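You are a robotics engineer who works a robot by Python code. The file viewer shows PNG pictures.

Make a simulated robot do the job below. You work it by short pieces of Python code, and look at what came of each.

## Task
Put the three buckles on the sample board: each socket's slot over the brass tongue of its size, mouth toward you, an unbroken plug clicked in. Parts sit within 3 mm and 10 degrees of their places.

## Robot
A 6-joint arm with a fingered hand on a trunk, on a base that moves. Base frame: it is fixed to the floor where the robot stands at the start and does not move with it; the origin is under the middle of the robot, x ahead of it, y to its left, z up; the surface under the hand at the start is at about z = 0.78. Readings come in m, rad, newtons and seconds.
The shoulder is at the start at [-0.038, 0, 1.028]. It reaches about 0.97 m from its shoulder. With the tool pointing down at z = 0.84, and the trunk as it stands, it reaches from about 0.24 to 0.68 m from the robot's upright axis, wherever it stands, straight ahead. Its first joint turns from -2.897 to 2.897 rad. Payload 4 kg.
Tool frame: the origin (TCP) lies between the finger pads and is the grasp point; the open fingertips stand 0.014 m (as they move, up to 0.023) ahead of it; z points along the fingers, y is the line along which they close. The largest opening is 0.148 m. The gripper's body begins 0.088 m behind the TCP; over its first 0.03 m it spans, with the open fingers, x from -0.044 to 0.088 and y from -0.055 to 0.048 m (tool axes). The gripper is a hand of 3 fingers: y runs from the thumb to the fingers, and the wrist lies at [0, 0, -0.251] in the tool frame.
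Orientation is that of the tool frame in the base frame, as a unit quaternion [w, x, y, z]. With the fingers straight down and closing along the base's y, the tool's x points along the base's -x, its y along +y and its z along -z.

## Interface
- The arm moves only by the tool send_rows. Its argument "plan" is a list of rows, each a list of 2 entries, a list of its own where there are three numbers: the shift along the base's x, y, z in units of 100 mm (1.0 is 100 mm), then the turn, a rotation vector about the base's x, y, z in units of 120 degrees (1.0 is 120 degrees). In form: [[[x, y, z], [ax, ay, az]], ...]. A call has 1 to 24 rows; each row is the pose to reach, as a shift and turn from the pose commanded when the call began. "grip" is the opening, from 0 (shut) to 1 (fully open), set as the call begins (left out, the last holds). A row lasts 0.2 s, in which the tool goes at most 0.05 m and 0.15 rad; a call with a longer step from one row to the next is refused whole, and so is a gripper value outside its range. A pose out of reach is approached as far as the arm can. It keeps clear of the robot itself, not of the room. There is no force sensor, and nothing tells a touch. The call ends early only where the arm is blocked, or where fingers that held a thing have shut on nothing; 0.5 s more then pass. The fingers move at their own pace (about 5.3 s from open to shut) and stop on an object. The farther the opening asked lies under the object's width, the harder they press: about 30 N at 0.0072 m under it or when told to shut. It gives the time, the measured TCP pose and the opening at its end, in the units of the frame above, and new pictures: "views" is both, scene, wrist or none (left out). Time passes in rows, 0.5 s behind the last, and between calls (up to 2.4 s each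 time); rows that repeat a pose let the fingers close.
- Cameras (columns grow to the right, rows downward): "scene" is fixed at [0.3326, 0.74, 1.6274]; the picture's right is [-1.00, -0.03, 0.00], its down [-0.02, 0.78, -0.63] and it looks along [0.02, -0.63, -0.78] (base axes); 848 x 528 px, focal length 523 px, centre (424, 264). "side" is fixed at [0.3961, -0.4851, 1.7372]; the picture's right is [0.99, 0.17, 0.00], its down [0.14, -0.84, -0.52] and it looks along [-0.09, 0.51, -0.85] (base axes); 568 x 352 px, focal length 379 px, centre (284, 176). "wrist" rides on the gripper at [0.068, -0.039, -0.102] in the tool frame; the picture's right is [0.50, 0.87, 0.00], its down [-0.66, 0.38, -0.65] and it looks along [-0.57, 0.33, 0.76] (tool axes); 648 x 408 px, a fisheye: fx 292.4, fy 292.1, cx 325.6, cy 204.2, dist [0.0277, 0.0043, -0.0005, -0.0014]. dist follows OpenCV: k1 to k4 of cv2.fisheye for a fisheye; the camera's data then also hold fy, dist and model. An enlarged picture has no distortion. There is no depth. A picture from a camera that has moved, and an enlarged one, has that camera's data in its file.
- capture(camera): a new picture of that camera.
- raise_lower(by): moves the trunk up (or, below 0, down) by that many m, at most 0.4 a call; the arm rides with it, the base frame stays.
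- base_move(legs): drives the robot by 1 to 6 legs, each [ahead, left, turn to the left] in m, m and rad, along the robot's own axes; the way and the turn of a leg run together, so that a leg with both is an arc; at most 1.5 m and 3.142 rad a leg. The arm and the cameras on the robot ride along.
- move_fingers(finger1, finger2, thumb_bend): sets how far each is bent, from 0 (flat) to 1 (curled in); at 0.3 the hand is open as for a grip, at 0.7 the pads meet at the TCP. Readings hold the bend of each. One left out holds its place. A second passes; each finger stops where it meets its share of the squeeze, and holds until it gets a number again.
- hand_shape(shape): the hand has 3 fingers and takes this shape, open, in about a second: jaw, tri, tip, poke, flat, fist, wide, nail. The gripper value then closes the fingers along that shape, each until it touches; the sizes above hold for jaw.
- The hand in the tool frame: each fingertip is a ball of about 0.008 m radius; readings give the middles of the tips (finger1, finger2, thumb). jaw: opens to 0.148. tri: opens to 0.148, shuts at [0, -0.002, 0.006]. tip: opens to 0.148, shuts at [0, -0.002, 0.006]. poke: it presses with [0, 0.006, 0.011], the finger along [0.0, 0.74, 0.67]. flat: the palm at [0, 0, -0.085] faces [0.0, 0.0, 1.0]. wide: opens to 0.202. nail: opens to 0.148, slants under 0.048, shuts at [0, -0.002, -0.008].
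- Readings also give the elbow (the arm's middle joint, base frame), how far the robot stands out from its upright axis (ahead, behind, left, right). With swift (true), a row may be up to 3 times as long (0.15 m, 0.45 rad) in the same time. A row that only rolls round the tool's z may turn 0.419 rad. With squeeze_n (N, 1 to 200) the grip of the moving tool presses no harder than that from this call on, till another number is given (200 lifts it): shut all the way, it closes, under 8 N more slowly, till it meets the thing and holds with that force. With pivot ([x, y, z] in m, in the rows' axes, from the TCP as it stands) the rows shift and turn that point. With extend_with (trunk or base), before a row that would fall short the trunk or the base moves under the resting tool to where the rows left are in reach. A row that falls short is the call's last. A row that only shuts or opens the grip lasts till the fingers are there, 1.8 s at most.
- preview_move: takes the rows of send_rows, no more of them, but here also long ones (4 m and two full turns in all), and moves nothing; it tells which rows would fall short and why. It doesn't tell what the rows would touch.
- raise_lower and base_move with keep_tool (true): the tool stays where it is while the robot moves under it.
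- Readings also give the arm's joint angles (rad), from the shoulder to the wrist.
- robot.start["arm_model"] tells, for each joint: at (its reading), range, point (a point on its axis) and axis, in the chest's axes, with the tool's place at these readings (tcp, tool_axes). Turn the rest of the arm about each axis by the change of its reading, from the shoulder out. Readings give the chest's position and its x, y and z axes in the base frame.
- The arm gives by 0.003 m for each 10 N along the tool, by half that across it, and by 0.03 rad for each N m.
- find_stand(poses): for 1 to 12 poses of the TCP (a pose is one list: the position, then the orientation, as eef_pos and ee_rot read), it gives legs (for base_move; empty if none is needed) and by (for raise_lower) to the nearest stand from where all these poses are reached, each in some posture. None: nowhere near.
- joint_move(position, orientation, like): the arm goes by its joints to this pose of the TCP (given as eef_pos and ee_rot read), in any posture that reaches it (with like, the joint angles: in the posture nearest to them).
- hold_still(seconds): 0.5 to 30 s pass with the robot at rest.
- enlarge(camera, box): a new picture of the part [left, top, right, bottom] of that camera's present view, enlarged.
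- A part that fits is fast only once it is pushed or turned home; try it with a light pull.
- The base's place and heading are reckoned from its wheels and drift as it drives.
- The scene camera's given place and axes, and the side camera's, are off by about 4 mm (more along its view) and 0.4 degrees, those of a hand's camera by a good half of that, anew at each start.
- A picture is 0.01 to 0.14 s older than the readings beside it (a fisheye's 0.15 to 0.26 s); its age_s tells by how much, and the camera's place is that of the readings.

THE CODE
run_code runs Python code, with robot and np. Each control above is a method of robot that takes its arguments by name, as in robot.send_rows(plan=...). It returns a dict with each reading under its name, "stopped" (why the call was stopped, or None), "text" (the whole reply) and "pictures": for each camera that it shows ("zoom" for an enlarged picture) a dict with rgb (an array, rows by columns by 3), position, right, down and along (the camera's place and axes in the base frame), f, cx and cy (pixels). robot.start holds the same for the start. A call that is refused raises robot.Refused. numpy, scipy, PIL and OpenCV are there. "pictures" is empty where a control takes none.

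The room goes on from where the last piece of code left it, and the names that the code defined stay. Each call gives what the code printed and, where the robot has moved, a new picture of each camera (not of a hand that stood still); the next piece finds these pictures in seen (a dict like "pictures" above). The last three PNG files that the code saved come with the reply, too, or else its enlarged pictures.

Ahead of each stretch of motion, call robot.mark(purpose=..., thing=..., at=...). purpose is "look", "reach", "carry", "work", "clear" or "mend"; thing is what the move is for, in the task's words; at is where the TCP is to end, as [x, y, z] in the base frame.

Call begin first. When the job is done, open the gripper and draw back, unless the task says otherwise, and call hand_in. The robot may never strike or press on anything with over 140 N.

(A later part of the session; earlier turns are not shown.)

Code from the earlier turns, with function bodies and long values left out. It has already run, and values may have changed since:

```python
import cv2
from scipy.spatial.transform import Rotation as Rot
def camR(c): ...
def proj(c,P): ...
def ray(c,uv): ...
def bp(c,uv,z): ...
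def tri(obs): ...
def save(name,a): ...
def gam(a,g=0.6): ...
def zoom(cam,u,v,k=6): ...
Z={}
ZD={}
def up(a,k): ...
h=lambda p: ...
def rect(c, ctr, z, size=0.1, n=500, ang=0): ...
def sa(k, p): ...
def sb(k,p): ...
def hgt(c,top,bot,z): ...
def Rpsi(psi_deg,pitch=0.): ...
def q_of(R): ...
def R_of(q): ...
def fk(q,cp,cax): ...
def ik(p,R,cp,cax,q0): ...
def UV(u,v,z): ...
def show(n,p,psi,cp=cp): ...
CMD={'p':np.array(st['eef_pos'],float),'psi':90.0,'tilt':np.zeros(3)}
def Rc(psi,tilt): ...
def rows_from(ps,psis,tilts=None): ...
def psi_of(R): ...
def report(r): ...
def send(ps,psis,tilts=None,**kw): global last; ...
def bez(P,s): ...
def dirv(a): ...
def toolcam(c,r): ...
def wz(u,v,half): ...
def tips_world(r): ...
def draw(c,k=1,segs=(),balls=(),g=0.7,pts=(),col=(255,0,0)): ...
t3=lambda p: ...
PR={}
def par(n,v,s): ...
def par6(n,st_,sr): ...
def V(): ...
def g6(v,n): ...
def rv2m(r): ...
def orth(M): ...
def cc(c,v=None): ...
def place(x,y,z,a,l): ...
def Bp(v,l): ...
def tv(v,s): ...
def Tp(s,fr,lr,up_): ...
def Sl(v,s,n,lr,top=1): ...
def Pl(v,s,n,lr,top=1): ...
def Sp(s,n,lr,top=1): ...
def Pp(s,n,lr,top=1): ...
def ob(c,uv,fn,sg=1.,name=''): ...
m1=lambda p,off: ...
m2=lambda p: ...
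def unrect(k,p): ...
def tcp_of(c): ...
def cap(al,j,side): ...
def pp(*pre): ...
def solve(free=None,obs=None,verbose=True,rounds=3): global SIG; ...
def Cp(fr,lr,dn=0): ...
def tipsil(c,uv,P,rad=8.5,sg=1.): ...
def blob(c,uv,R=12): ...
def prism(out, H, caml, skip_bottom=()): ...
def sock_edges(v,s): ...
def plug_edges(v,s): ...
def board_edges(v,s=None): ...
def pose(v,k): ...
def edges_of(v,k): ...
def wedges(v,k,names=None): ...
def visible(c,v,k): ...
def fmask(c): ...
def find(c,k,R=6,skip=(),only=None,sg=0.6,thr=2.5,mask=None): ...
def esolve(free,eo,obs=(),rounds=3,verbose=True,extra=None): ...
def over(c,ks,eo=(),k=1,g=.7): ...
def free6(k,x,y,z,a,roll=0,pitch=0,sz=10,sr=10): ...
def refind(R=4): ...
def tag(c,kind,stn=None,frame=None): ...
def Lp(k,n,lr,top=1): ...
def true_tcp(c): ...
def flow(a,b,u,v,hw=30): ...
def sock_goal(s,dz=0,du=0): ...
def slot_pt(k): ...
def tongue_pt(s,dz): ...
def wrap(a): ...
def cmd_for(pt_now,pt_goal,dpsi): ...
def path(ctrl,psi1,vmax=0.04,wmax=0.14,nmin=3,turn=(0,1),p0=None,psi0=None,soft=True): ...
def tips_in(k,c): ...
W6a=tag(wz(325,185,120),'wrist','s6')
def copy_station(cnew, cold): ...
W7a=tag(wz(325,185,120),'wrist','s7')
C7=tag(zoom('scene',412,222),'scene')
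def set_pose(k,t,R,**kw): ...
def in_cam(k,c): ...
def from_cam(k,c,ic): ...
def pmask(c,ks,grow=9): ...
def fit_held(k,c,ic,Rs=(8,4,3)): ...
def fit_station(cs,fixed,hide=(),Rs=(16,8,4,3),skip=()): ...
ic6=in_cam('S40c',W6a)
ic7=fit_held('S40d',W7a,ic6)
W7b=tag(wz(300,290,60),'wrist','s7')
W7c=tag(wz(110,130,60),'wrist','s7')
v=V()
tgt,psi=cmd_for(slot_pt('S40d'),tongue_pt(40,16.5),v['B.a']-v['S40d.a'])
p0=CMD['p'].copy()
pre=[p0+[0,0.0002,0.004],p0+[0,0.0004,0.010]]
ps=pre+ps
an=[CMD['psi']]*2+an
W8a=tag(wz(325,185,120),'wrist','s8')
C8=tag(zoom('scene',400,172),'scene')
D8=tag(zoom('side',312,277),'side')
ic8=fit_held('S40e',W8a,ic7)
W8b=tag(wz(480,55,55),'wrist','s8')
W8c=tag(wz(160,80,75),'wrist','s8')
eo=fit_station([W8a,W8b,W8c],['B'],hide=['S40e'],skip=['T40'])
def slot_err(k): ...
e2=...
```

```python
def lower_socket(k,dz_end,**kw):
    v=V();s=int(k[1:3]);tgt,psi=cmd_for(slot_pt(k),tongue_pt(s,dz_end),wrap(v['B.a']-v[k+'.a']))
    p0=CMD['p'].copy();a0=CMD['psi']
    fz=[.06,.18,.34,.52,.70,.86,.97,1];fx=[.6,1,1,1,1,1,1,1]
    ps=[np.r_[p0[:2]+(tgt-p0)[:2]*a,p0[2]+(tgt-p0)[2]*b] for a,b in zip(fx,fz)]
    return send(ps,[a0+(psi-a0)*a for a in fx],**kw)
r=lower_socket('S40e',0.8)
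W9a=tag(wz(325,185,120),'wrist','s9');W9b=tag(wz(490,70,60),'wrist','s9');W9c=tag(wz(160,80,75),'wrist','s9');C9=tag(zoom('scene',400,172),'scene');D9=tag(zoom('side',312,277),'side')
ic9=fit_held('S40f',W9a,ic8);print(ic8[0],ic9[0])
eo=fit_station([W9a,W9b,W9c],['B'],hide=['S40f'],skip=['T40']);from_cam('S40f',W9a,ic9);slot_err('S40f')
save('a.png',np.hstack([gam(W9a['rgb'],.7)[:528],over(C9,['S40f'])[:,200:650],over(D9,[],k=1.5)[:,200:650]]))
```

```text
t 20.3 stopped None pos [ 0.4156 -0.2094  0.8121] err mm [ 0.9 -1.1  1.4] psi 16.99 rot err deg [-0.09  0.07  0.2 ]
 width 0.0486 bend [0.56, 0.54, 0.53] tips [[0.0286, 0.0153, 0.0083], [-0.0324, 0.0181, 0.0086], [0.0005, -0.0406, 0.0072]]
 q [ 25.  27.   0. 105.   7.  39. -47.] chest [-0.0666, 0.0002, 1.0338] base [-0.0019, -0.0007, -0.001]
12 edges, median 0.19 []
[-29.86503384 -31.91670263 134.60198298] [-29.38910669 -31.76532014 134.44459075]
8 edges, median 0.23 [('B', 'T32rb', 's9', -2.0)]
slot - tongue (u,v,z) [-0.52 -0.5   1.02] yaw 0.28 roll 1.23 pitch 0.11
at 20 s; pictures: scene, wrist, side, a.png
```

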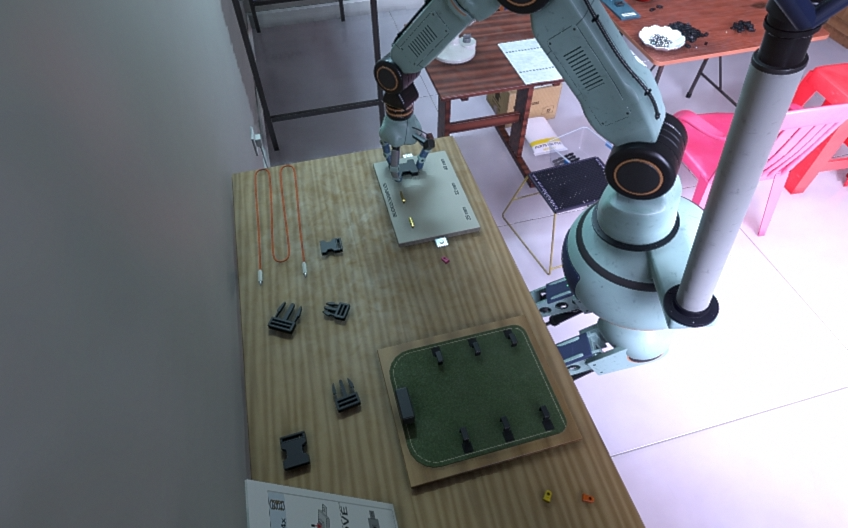

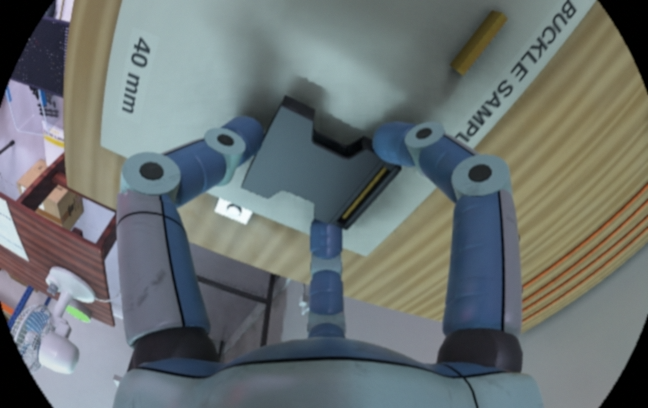

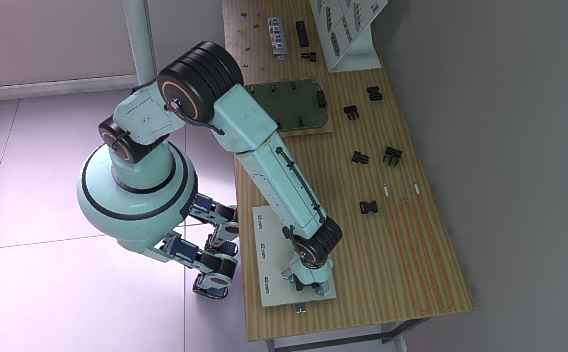

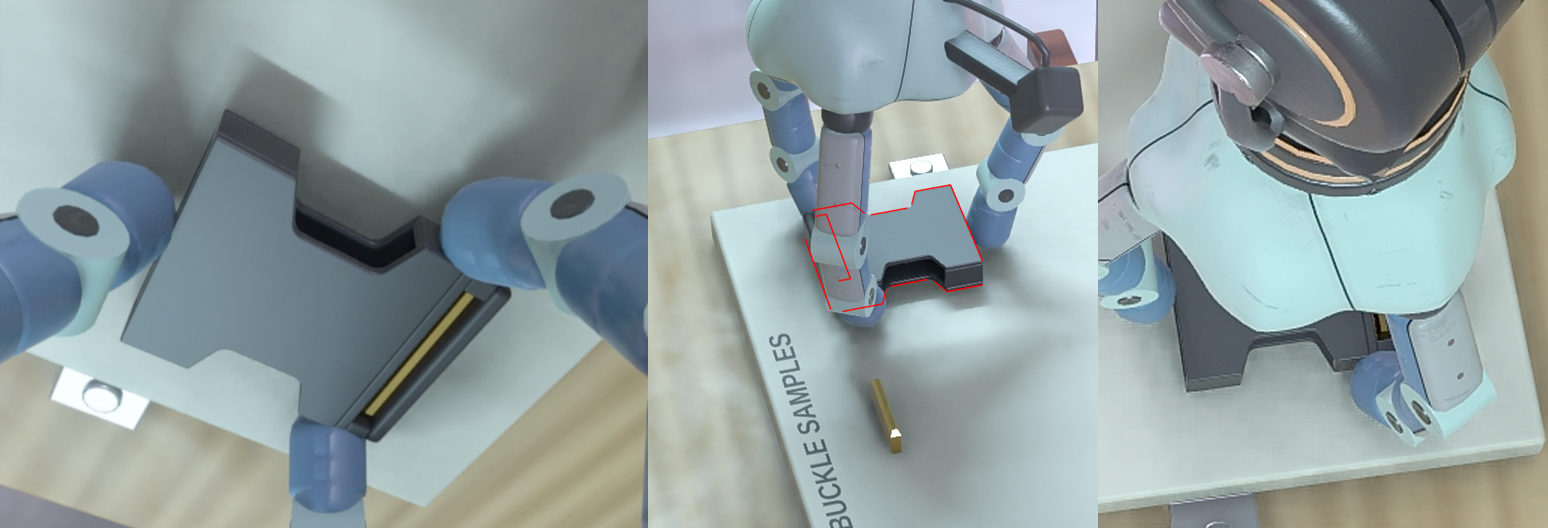

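```python
def release(thing,grip,up_=0.028,back=np.zeros(3)):
    p0=CMD['p'].copy();end=p0+[0,0,up_]+back
    robot.mark(purpose='clear',thing=thing,at=[float(x) for x in end])
    ps=[p0,p0+(end-p0)*0.03]+[p0+(end-p0)*f for f in (.2,.55,.9,1)]
    return send(ps,[CMD['psi']]*len(ps),grip=grip)
r=release('40 mm socket',0.5)
W10a=tag(wz(330,135,90),'wrist','s10');W10b=tag(wz(470,50,50),'wrist','s10');C10=tag(zoom('scene',400,172),'scene')
v=V();g=sock_goal(40)*1000;free6('S40g',*g,v['B.a'],sz=1,sr=1)
eo=fit_station([W10a,W10b],['B'],hide=['S40g'],skip=['T40'])
for R in (6,3): e2=eo+find(W10a,'S40g',R);esolve(['s10','S40g'],e2)
slot_err('S40g');print(true_tcp(W10a)[0]-CMD['p'])
save('a.png',np.hstack([over(W10a,['S40g'],e2)[:528],over(C10,[])[:,200:650]]))
```

```text
t 22.5 stopped None pos [ 0.4157 -0.2082  0.8386] err mm [ 1.   0.1 -0.1] psi 16.99 rot err deg [-0.09  0.07  0.2 ]
 width 0.075 bend [0.5, 0.5, 0.5] tips [[0.0389, 0.0229, 0.0057], [-0.0382, 0.0231, 0.0065], [0.0003, -0.0464, 0.0068]]
 q [ 25.  24.   0. 104.   6.  43. -47.] chest [-0.0665, 0.0001, 1.0338] base [-0.0019, -0.0007, -0.001]
6 edges, median 0.24 [('B', 'T32ft', 's10', 1.5)]
19 edges, median 0.19 [('B', 'T32ft', 's10', 1.5)]
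19 edges, median 0.19 [('B', 'T32ft', 's10', 1.5)]
slot - tongue (u,v,z) [-0.52 -0.5   0.41] yaw 0.19 roll 0.05 pitch 0.27
[ 0.00032141  0.00109339 -0.00196954]
at 23 s; pictures: scene, wrist, side, a.png
```

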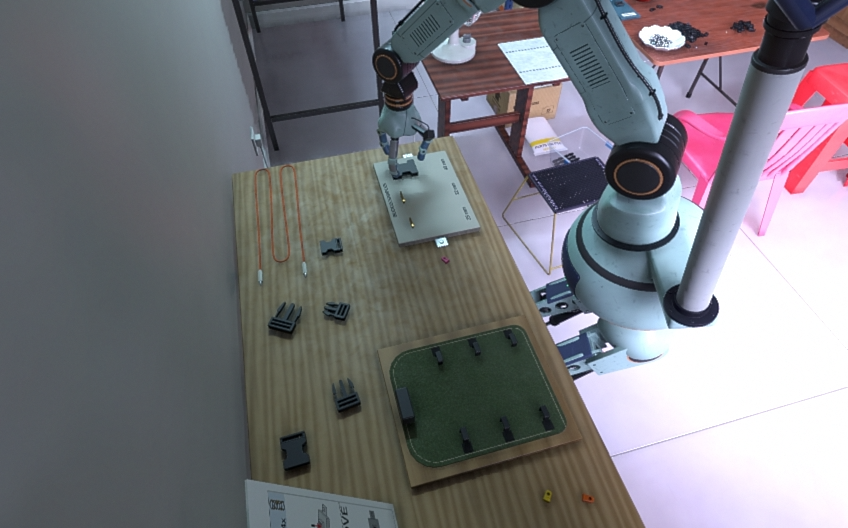

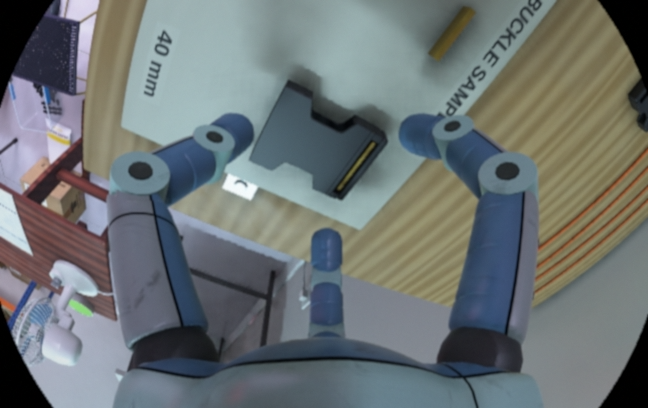

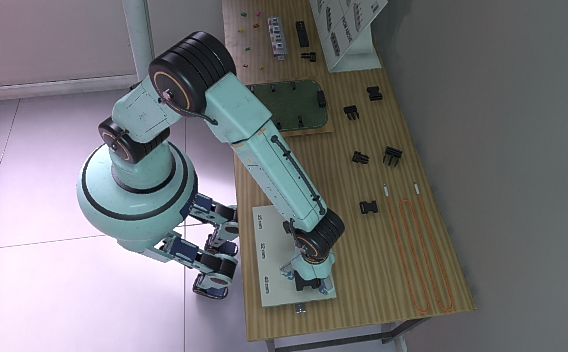

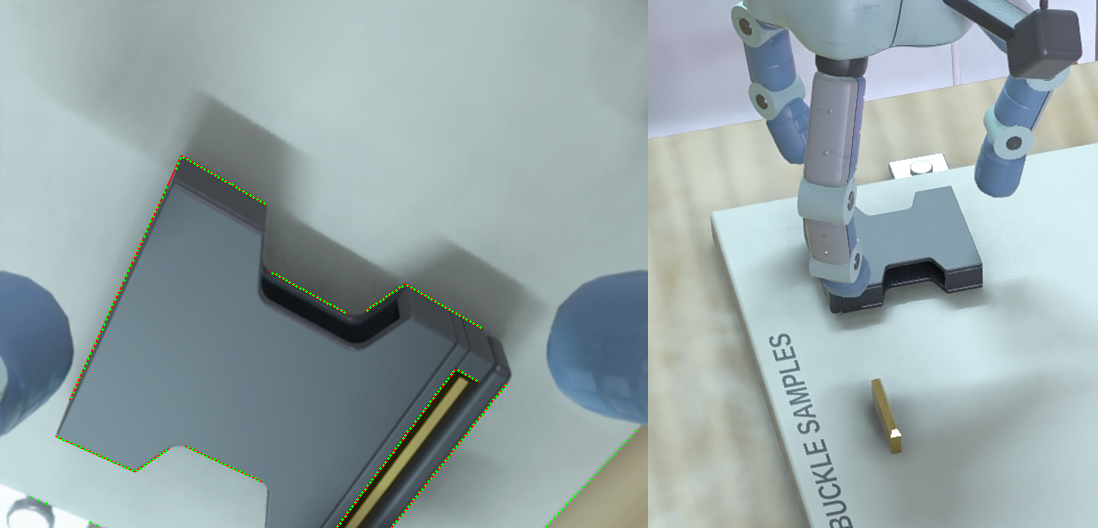

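```python
v=V();tgt=place(v['S25.x'],v['S25.y'],795.0,v['S25.a'],(20.5,0,0));psi=v['S25.a']+360-120;print(tgt,psi)
p0=CMD['p'].copy()
ps,an=path([p0+[0.02,0.04,0.02],tgt+[0,0,0.06],tgt+[0,0,0.045],tgt+[0,0,0.03],tgt],psi,vmax=0.028,turn=(0,0.65))
print(len(ps),np.array(ps).round(4)[-6:]);print(robot.preview_move(plan=rows_from(ps,an))['text'])
robot.mark(purpose='reach',thing='25 mm socket',at=[float(x) for x in tgt])
r=send(ps,an,grip=0.355)
W11a=tag(wz(325,180,95),'wrist','s11')
eo=fit_station([W11a],['S25'],Rs=(20,10,5,3));tips_in('S25',W11a)
save('a.png',over(W11a,['S25'],eo))
```

```text
[0.55580726 0.02194097 0.795     ] 74.86645119269255
16 [[ 0.5412 -0.0012  0.84  ]
 [ 0.5532  0.0178  0.8271]
 [ 0.5557  0.0218  0.8089]
 [ 0.5558  0.0219  0.7994]
 [ 0.5558  0.0219  0.7958]
 [ 0.5558  0.0219  0.795 ]]
every row is in reach
fingertips at the last pose, as now bent (base frame): [[0.525, 0.054, 0.789], [0.6, 0.034, 0.789], [0.545, -0.023, 0.79]]
t 26.0 stopped None pos [0.5572 0.0227 0.7952] err mm [1.4 0.8 0.2] psi 75.05 rot err deg [-0.14 -0.21  0.19]
 width 0.0537 bend [0.56, 0.56, 0.55] tips [[0.0291, 0.0167, 0.0069], [-0.0292, 0.0167, 0.0057], [0.0, -0.0343, 0.0068]]
 q [ -2.  39.   0.  82.  -1.  49. -72.] chest [-0.0665, 0.0001, 1.0338] base [-0.0019, -0.0007, -0.001]
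13 edges, median 0.58 [('S25', 'l2t', 's11', 1.4), ('S25', 'sl', 's11', 1.3)]
true tcp [0.5555 0.0232 0.7956] minus cmd [-0.3  1.2  0.6] tcp in part [20.5 -1.3 15.6] tips in part [[37.3, -30.3, 8.7], [-13.2, -1.1, 10.0], [37.6, 28.4, 8.9]]
at 26 s; pictures: scene, wrist, side, a.png
```

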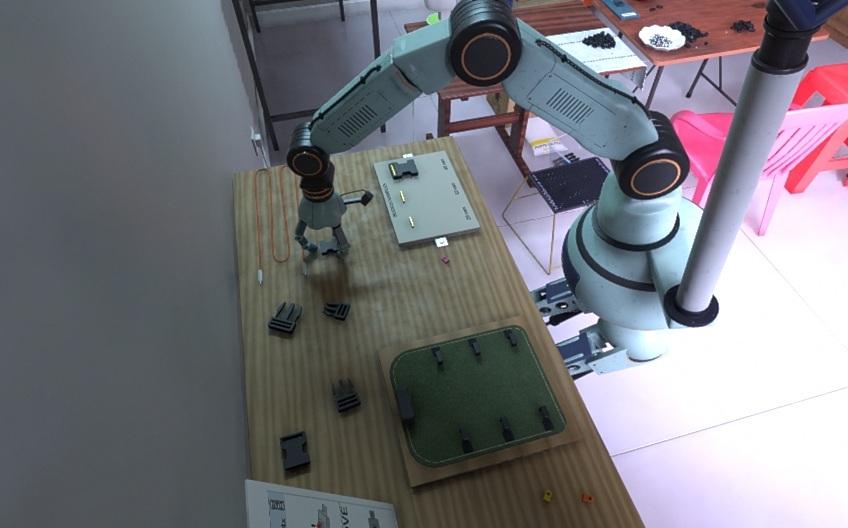

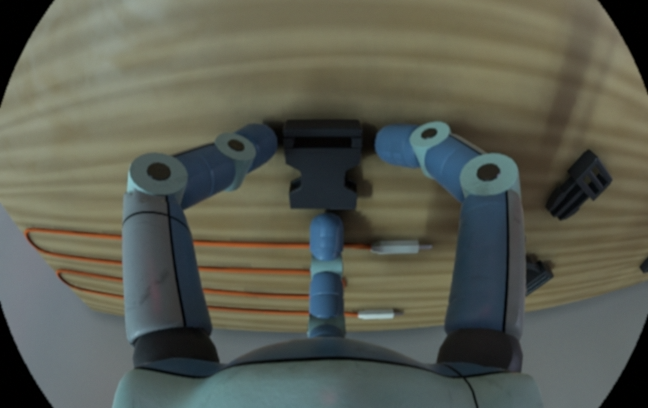

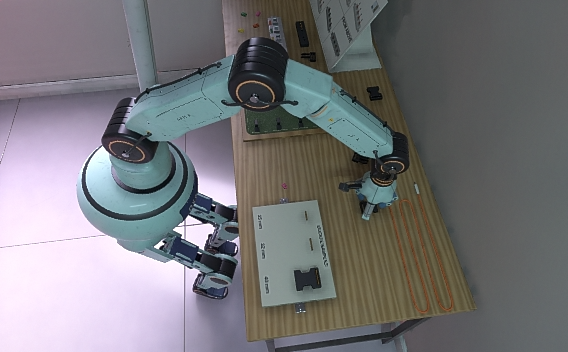

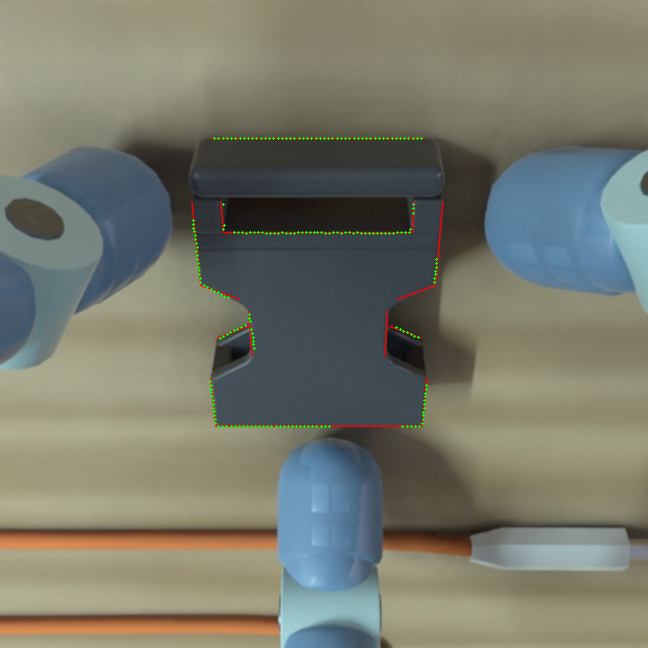

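```python
def refine_dims(s,cs,k,dims):
    for R in (4,3):
        eo=[e for c in cs for e in find(c,k,R,sg=1.0 if c['kind']=='wrist' else .6)]
        esolve([c['stn']+'.' for c in cs if c['stn']]+[k+'.']+[f'{d}{s}' for d in dims],eo,verbose=R==3)
    pp(*[f'{d}{s}' for d in dims])
refine_dims(25,[W11a,Z['S25'],ZD['S25']],'S25',['W','H','n1','n4','s1','sl','nd'])
last=robot.move_fingers(finger1=0.66,finger2=0.586,thumb_bend=0.66);report(last)
W12a=tag(wz(325,180,95),'wrist','s12');C12=tag(zoom('scene',331,246),'scene');copy_station(W12a,W11a)
ic12=fit_held('S25a',W12a,in_cam('S25',W11a),Rs=(20,10,5,3));pp('S25a');tips_in('S25a',W12a)
save('a.png',np.hstack([over(W12a,['S25a'])[:528],over(C12,['S25a'])[:,200:650]]))
```

```text
35 edges, median 0.32 [('S25', 'l3t', 's11', -1.6), ('S25', 'l2t', 's11', 1.2)]
W25 33.73±0.09; H25 10.56±0.08; n125 10.08±0.12; n425 27.31±0.14; s125 35.84±0.10; sl25 25.83±0.12; nd25 6.75±0.08
t 27.3 stopped None pos [0.556  0.0223 0.7982] err mm [0.2 0.4 3.2] psi 75.05 rot err deg [-0.13 -0.1   0.19]
 width 0.0295 bend [0.57, 0.57, 0.65] tips [[0.0242, 0.0176, 0.0093], [-0.0271, 0.0156, 0.0053], [-0.001, -0.0199, 0.0076]]
 q [ -2.  38.   0.  81.  -1.  49. -72.] chest [-0.0669, -0.0002, 1.0338] base [-0.0019, -0.0007, -0.001]
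2 edges, median 0.2 []
S25a.x 578.04±5.98; S25a.y 27.98±19.17; S25a.z 779.61±8.29; S25a.a -163.33±2.46; S25a.roll -1.25±4.83; S25a.pitch 0.80±5.54
true tcp [0.5555 0.0232 0.7956] minus cmd [-0.3  1.2  0.6] tcp in part [22.7 -2.2 16.3] tips in part [[34.1, -29.7, 6.4], [-8.5, -1.1, 10.6], [32.4, 15.4, 9.2]]
at 27 s; pictures: scene, wrist, side, a.png
```

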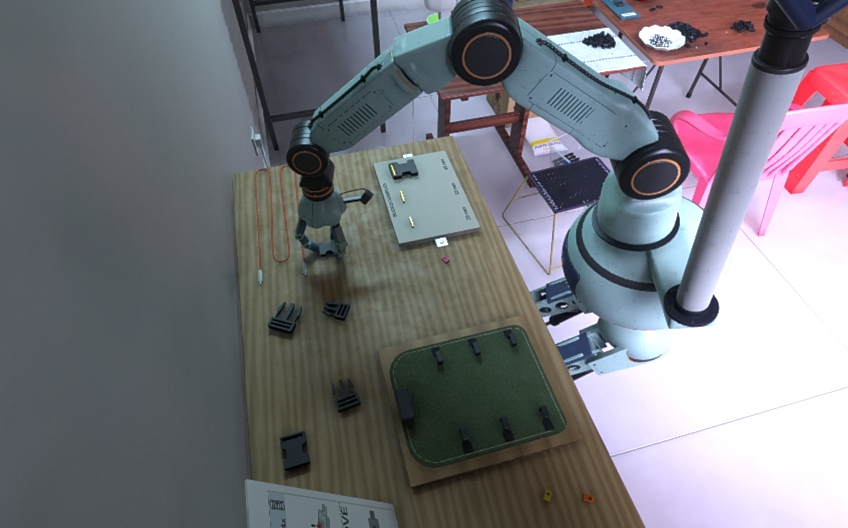

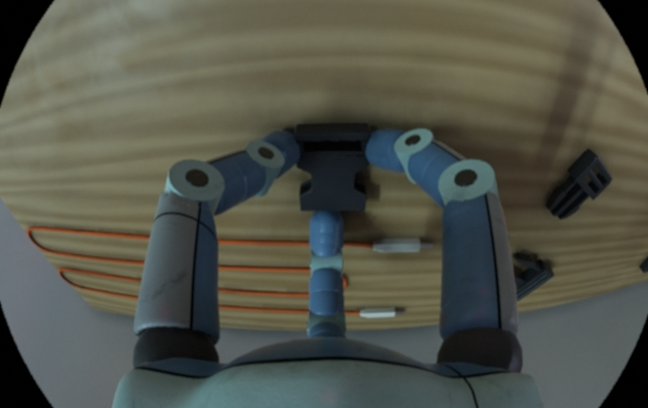

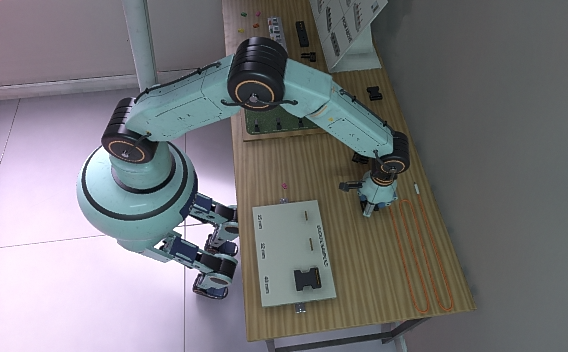

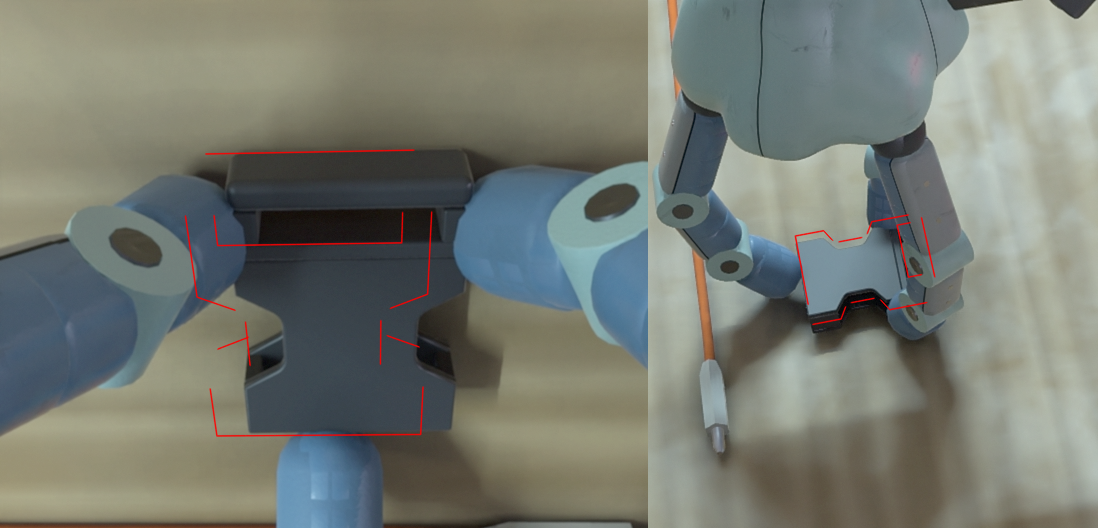

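```python
def manual_fit(k,c,L):
    o=[(c,np.array(p,float),Lp(k,n,lr,t),2.,n) for p,n,lr,t in L]; solve(free=[k],obs=o); return in_cam(k,c)
v=V();free6('S25a',v['S25.x'],v['S25.y'],780,v['S25.a'],sr=3)
ic=manual_fit('S25a',W12a,[((248,432),'m',1,1),((451,430),'m',-1,1),((258,245),'s1',1,1),((440,243),'s1',-1,1),((237,296),'n4',1,1),((463,293),'n4',-1,1)])
ic12=fit_held('S25a',W12a,ic,Rs=(5,3));pp('S25a');tips_in('S25a',W12a)
for R in (5,3):
    eo=find(W12a,'S25a',3)+find(C12,'S25a',R,skip=['s','bar','r4','r3']);esolve(['s12','S25a'],eo)
pp('S25a');tips_in('S25a',W12a)
save('a.png',np.hstack([over(W12a,['S25a'],eo)[:528],over(C12,['S25a'],eo)[:,200:650]]))
```

```text
rms 0.32 []
9 edges, median 0.42 [('S25a', 'l2t', 's12', 1.4)]
S25a.x 576.83±0.15; S25a.y 32.73±0.09; S25a.z 778.48±0.20; S25a.a -164.13±0.11; S25a.roll 0.70±0.43; S25a.pitch -0.20±0.21
true tcp [0.5555 0.0232 0.7956] minus cmd [-0.3  1.2  0.6] tcp in part [23.1  3.6 17. ] tips in part [[34.8, -24.1, 7.9], [-8.1, 4.1, 11.8], [32.5, 21.1, 9.2]]
13 edges, median 0.5 [('S25a', 'l2t', 's12', 1.1), ('S25a', 'l1t', 'scene', -2.0)]
15 edges, median 0.48 [('S25a', 'l2t', 's12', 1.1)]
S25a.x 577.65±0.23; S25a.y 31.04±0.62; S25a.z 779.19±0.73; S25a.a -164.02±0.17; S25a.roll 1.03±0.43; S25a.pitch -0.39±0.32
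true tcp [0.5563 0.0215 0.7965] minus cmd [ 0.5 -0.5  1.5] tcp in part [23.3  3.6 17.1] tips in part [[34.9, -24.0, 8.1], [-8.0, 4.1, 12.0], [32.6, 21.1, 9.2]]
at 27 s; pictures: a.png
```

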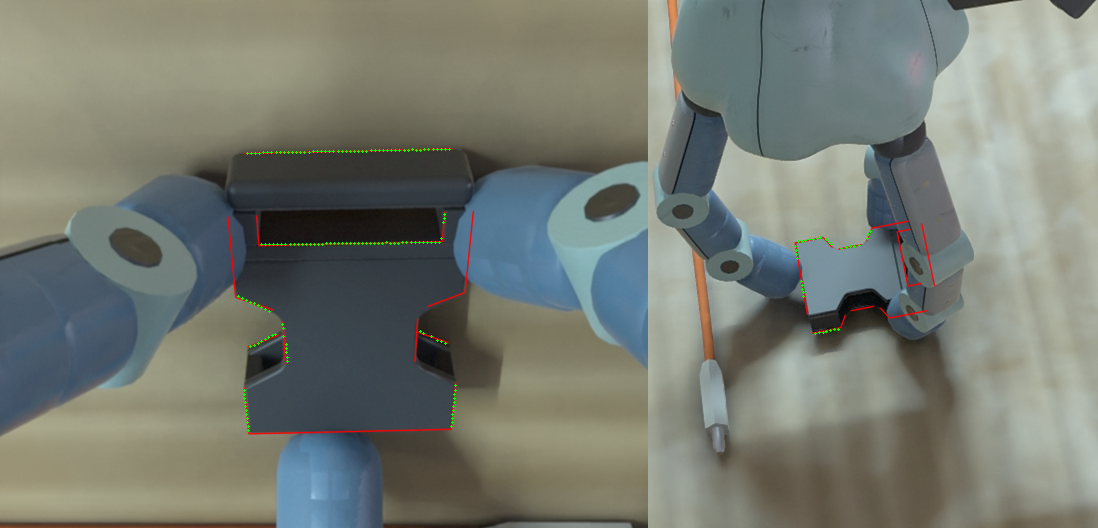

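```python
robot.mark(purpose='carry',thing='25 mm socket',at=[0.371,-0.040,0.811])
p0=CMD['p'].copy();ps=[p0+[0,0,z] for z in (0.0015,0.004,0.007,0.0095,0.0105,0.011)]
r=send(ps,[CMD['psi']]*len(ps))
W13a=tag(wz(325,180,95),'wrist','s13');C13=tag(zoom('scene',331,246),'scene')
ic13=fit_held('S25b',W13a,ic12,Rs=(10,5,3));pp('S25b');print(ic12[0],ic13[0]);tips_in('S25b',W13a)
save('a.png',np.hstack([over(W13a,['S25b'])[:528],over(C13,['S25b'])[:,200:650]]))
```

```text
t 29.0 stopped None pos [0.5575 0.023  0.8055] err mm [ 1.7  1.1 -0.5] psi 74.94 rot err deg [-0.14 -0.21  0.07]
 width 0.0308 bend [0.55, 0.58, 0.66] tips [[0.0271, 0.019, 0.0107], [-0.0268, 0.0152, 0.0057], [0.0008, -0.0183, 0.0063]]
 q [ -2.  38.   0.  81.  -1.  50. -72.] chest [-0.0665, 0.0001, 1.0338] base [-0.0019, -0.0007, -0.001]
2 edges, median 0.17 []
S25b.x 575.38±4.83; S25b.y 32.04±3.33; S25b.z 788.68±9.71; S25b.a -165.07±2.90; S25b.roll 4.09±6.52; S25b.pitch -2.07±8.70
[  3.8678515   -3.43401341 160.1151618 ] [  5.81881507  -6.08324623 158.25194755]
true tcp [0.5577 0.0215 0.8061] minus cmd [ 1.9 -0.5  0.1] tcp in part [20.4  6.9 16.3] tips in part [[34.0, -23.8, 7.0], [-10.6, 6.8, 11.8], [30.0, 21.9, 8.6]]
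at 29 s; pictures: scene, wrist, side, a.png
```

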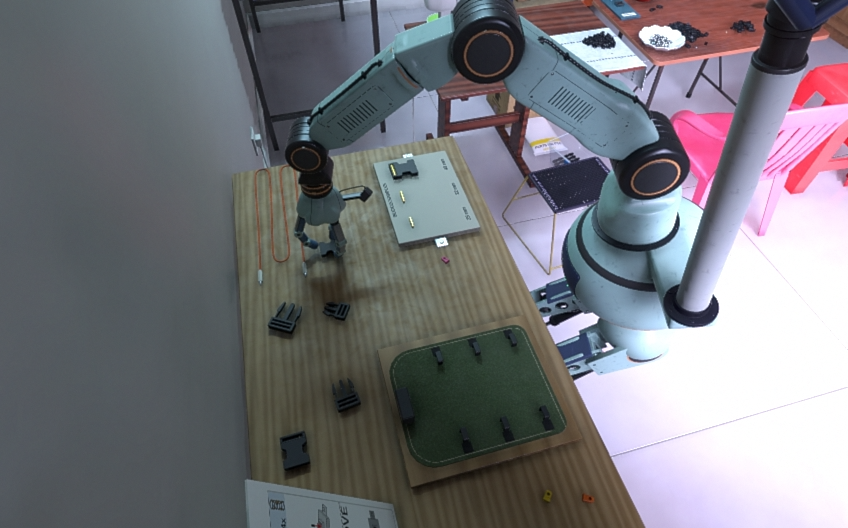

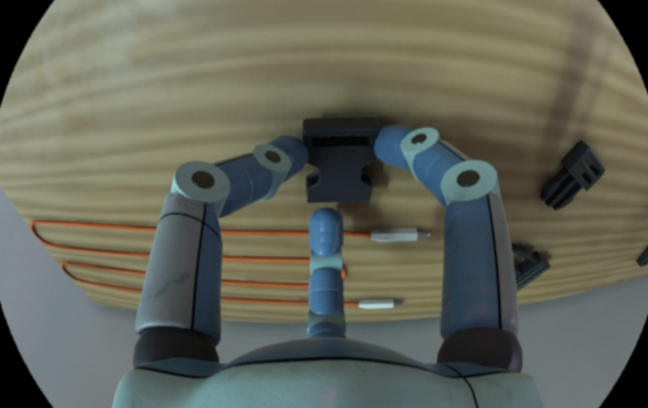

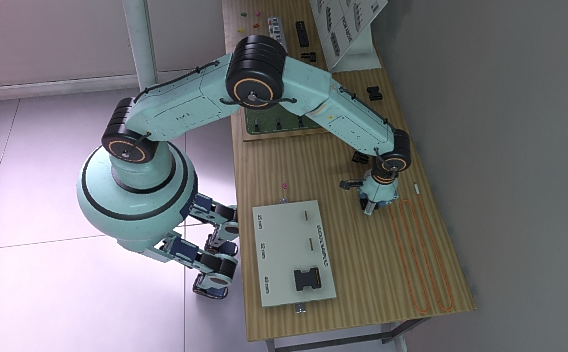

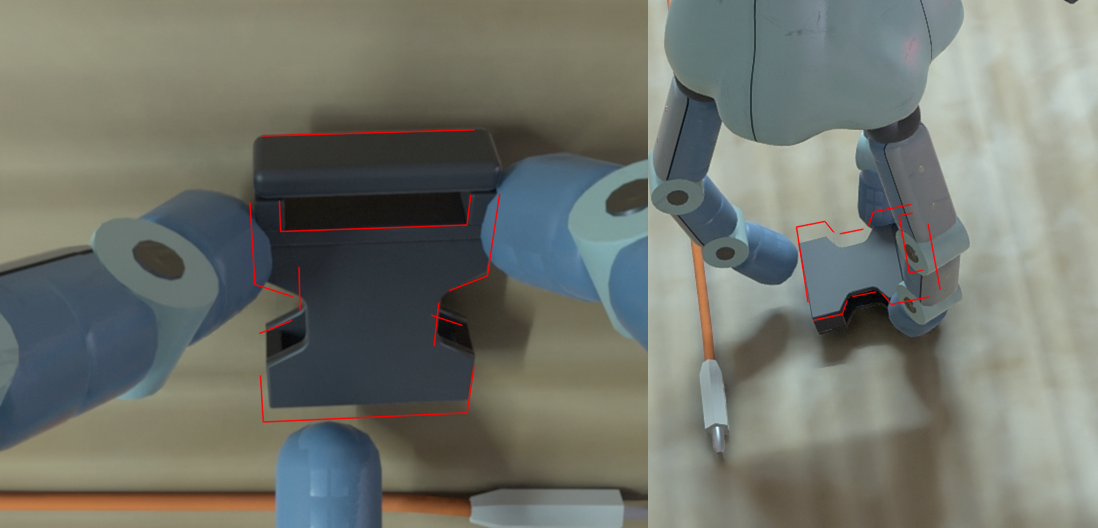

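```python
D13=tag(zoom('side',372,203),'side')
v=V();free6('S25b',v['S25a.x'],v['S25a.y'],782,v['S25a.a'],sr=15)
ic=manual_fit('S25b',W13a,[((269,408),'m',1,1),((470,400),'m',-1,1),((280,232),'s1',1,1),((467,225),'s1',-1,1),((260,283),'n4',1,1),((487,274),'n4',-1,1)])
pp('S25b')
ic13=fit_held('S25b',W13a,ic,Rs=(8,4,3));pp('S25b')
for R in (7,4,3):
    eo=find(W13a,'S25b',3)+find(C13,'S25b',R,skip=['s','bar','r4','r3']);esolve(['s13','S25b'],eo)
pp('S25b');tips_in('S25b',W13a)
save('a.png',np.hstack([over(W13a,['S25b'],eo)[:528],over(C13,['S25b'],eo,k=2)[250:778,600:1100],over(D13,[],eo,k=2)[100:628,350:850]]))
```

```text
rms 0.45 []
S25b.x 574.62±0.69; S25b.y 33.01±0.39; S25b.z 785.09±0.78; S25b.a -163.77±0.44; S25b.roll 2.15±0.89; S25b.pitch -6.77±0.82
12 edges, median 0.6 []
S25b.x 575.70±0.12; S25b.y 33.01±0.08; S25b.z 783.98±0.16; S25b.a -164.53±0.08; S25b.roll 3.45±0.25; S25b.pitch -5.62±0.15
17 edges, median 0.53 [('S25b', 'r2b', 'scene', 2.6)]
18 edges, median 0.66 [('S25b', 'r0b', 'scene', 1.9), ('S25b', 'r2b', 'scene', 1.5), ('S25b', 'l2t', 'scene', 1.4), ('S25b', 'l0t', 'scene', 1.4)]
19 edges, median 0.67 [('S25b', 'r0b', 'scene', 2.4), ('S25b', 'r2b', 'scene', 2.0)]
S25b.x 574.55±0.22; S25b.y 33.71±0.62; S25b.z 782.71±0.72; S25b.a -164.46±0.16; S25b.roll 3.05±0.28; S25b.pitch -5.71±0.20
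true tcp [0.5566 0.022  0.8049] minus cmd [ 0.8  0.1 -1.1] tcp in part [22.5  7.5 19.7] tips in part [[35.1, -23.1, 9.2], [-8.7, 7.9, 17.1], [31.8, 22.5, 11.6]]
at 29 s; pictures: a.png
```

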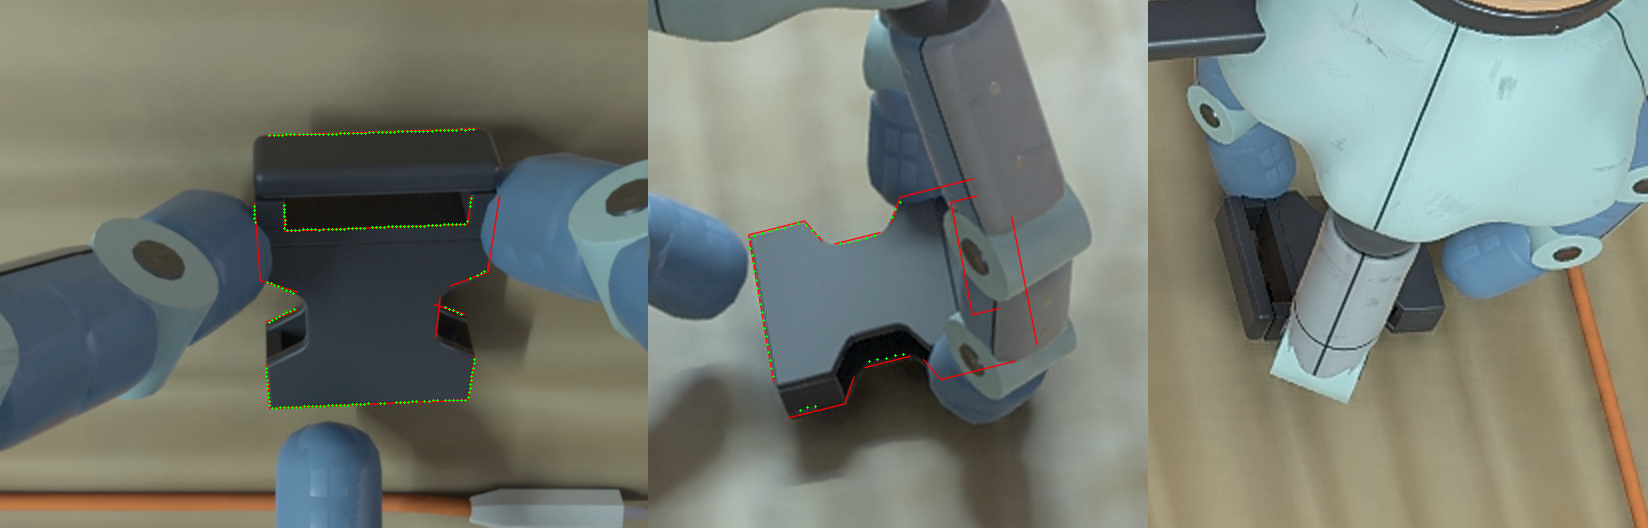

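```python
robot.mark(purpose='mend',thing='25 mm socket',at=[0.566,0.031,0.795])
p0=CMD['p'].copy();ps=[p0-[0,0,z] for z in (0.003,0.006,0.007)]
r=send(ps,[CMD['psi']]*3)
r=send([CMD['p']]*2,[CMD['psi']]*2,grip=0.39)
W14a=tag(wz(325,180,95),'wrist','s14');C14=tag(zoom('scene',331,246),'scene')
v=V();free6('S25c',v['S25b.x'],v['S25b.y'],780,v['S25b.a'],sz=0.05,sr=0.05)
for R in (20,10,5,3): eo=find(W14a,'S25c',R);esolve(['S25c'],eo)
pp('S25c');tips_in('S25c',W14a)
save('a.png',np.hstack([over(W14a,['S25c'],eo)[:528],over(C14,['S25c'])[:,200:650]]))
```

```text
t 30.1 stopped None pos [0.557  0.0239 0.8013] err mm [1.2 2.  2.3] psi 75.05 rot err deg [-0.03 -0.23  0.19]
 width 0.0315 bend [0.54, 0.58, 0.66] tips [[0.0293, 0.0183, 0.0106], [-0.0268, 0.0152, 0.0057], [-0.0002, -0.0171, 0.0068]]
 q [ -2.  38.   0.  81.  -1.  50. -72.] chest [-0.0667, 0.0002, 1.0338] base [-0.0019, -0.0007, -0.001]
t 31.6 stopped None pos [0.5571 0.0217 0.7986] err mm [ 1.3 -0.2 -0.4] psi 74.94 rot err deg [-0.14 -0.21  0.07]
 width 0.0583 bend [0.54, 0.54, 0.54] tips [[0.0333, 0.0187, 0.0063], [-0.0317, 0.019, 0.0064], [-0.0004, -0.0364, 0.0062]]
 q [ -2.  38.   0.  81.  -1.  49. -72.] chest [-0.0665, 0.0001, 1.0338] base [-0.0019, -0.0007, -0.001]
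11 edges, median 1.24 [('S25c', 'r1b', 's14', 5.4), ('S25c', 'l3t', 's14', -1.0), ('S25c', 'l2t', 's14', 1.3), ('S25c', 'barb', 's14', -1.4), ('S25c', 'sl', 's14', 1.6)]
12 edges, median 0.92 [('S25c', 'r1b', 's14', 6.0), ('S25c', 'l3t', 's14', -1.2), ('S25c', 'l1b', 's14', 5.4), ('S25c', 'l0t', 's14', -1.5), ('S25c', 'barb', 's14', -1.4)]
11 edges, median 0.56 [('S25c', 'l3t', 's14', -1.7), ('S25c', 'l2t', 's14', 1.0)]
12 edges, median 0.75 [('S25c', 'l3t', 's14', -1.3), ('S25c', 'l2t', 's14', 1.0), ('S25c', 'l1b', 's14', -1.0)]
S25c.x 574.96±0.05; S25c.y 34.32±0.05; S25c.z 780.04±0.05; S25c.a -163.35±0.09; S25c.roll -0.00±0.05; S25c.pitch -0.02±0.05
true tcp [0.557  0.0211 0.7991] minus cmd [ 1.2 -0.9  0.1] tcp in part [21.   7.5 19.1] tips in part [[39.5, -25.8, 12.6], [-16.0, 8.1, 12.7], [39.8, 38.7, 13.0]]
at 32 s; pictures: scene, wrist, side, a.png
```

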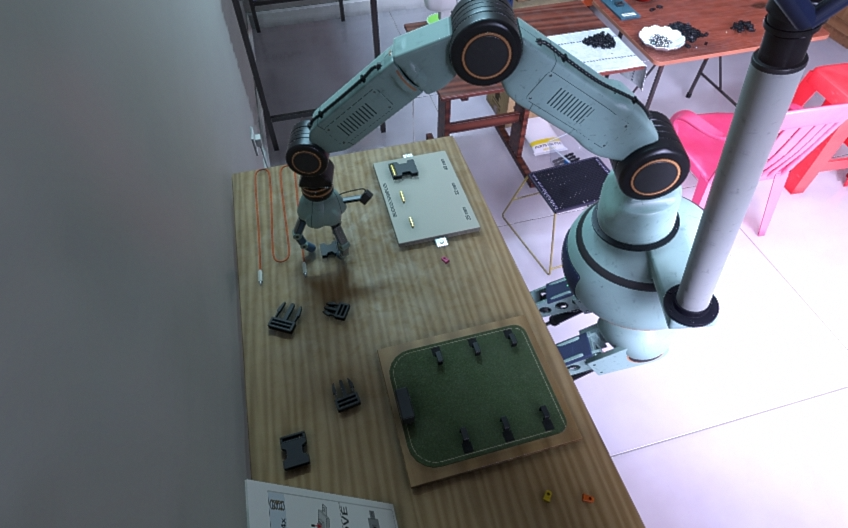

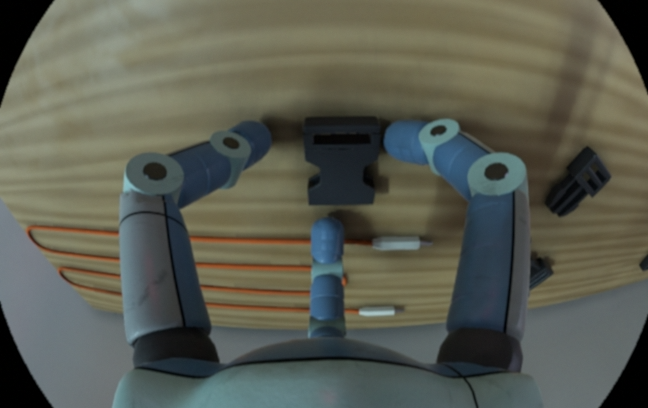

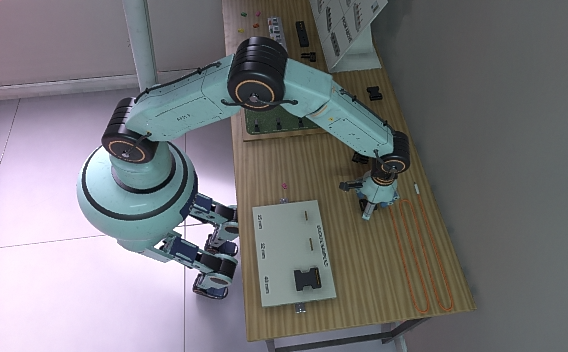

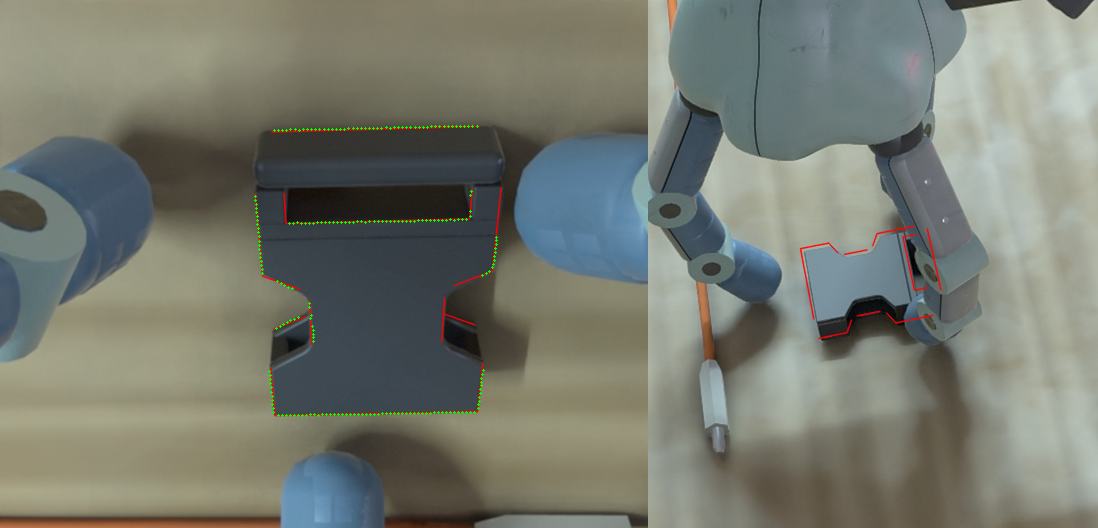

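```python
v=V();t,R=pose(v,'S25c');print('cord',((bp(cc(W11a),(250,531),0.782)*1000-t)@R).round(1))
p0=CMD['p'].copy();a0=CMD['psi'];cur=np.array([21.0,7.5,19.1])
L=lambda l:p0+R@(np.array(l)-cur)/1000
r=send([L((19.5,3.5,17)),L((16,0.5,15)),L((15,0.3,14.7))],[a0+.8,a0+1.6,a0+1.7])
r=send([L((11.5,0.3,14.7)),L((8.2,0.3,14.7))]+[L((8.2,0.3,14.7))]*2,[a0+1.7]*4,grip=0.115,squeeze_n=10)
W15a=tag(wz(325,160,95),'wrist','s15');C15=tag(zoom('scene',331,246),'scene');D15=tag(zoom('side',372,203),'side')
save('a.png',np.hstack([over(W15a,['S25c'])[:528],over(C15,['S25c'],k=2)[250:778,600:1100],over(D15,[],k=2)[100:628,350:850]]))
```

```text
cord [-33.5  21.8   2. ]
t 32.4 stopped None pos [0.5607 0.0308 0.7944] err mm [ 1.2  0.2 -0.2] psi 76.33 rot err deg [-0.14 -0.21 -0.23]
 width 0.0584 bend [0.54, 0.55, 0.54] tips [[0.0319, 0.0179, 0.0054], [-0.0324, 0.0179, 0.0063], [-0.0004, -0.0364, 0.0062]]
 q [ -3.  39.   0.  80.  -1.  50. -73.] chest [-0.0666, 0.0001, 1.0338] base [-0.0019, -0.0007, -0.001]
t 33.7 stopped None pos [0.5671 0.0325 0.7961] err mm [ 1.1 -0.   1.5] psi 76.33 rot err deg [-0.14 -0.21 -0.23]
 width 0.0216 bend [0.64, 0.67, 0.64] tips [[0.0166, 0.0099, 0.0056], [-0.0122, 0.0068, 0.0043], [0.0005, -0.0168, 0.0054]]
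 q [ -3.  40.   0.  78.  -1.  50. -72.] chest [-0.0665, 0.0001, 1.0338] base [-0.0019, -0.0007, -0.001]
at 34 s; pictures: scene, wrist, side, a.png
```

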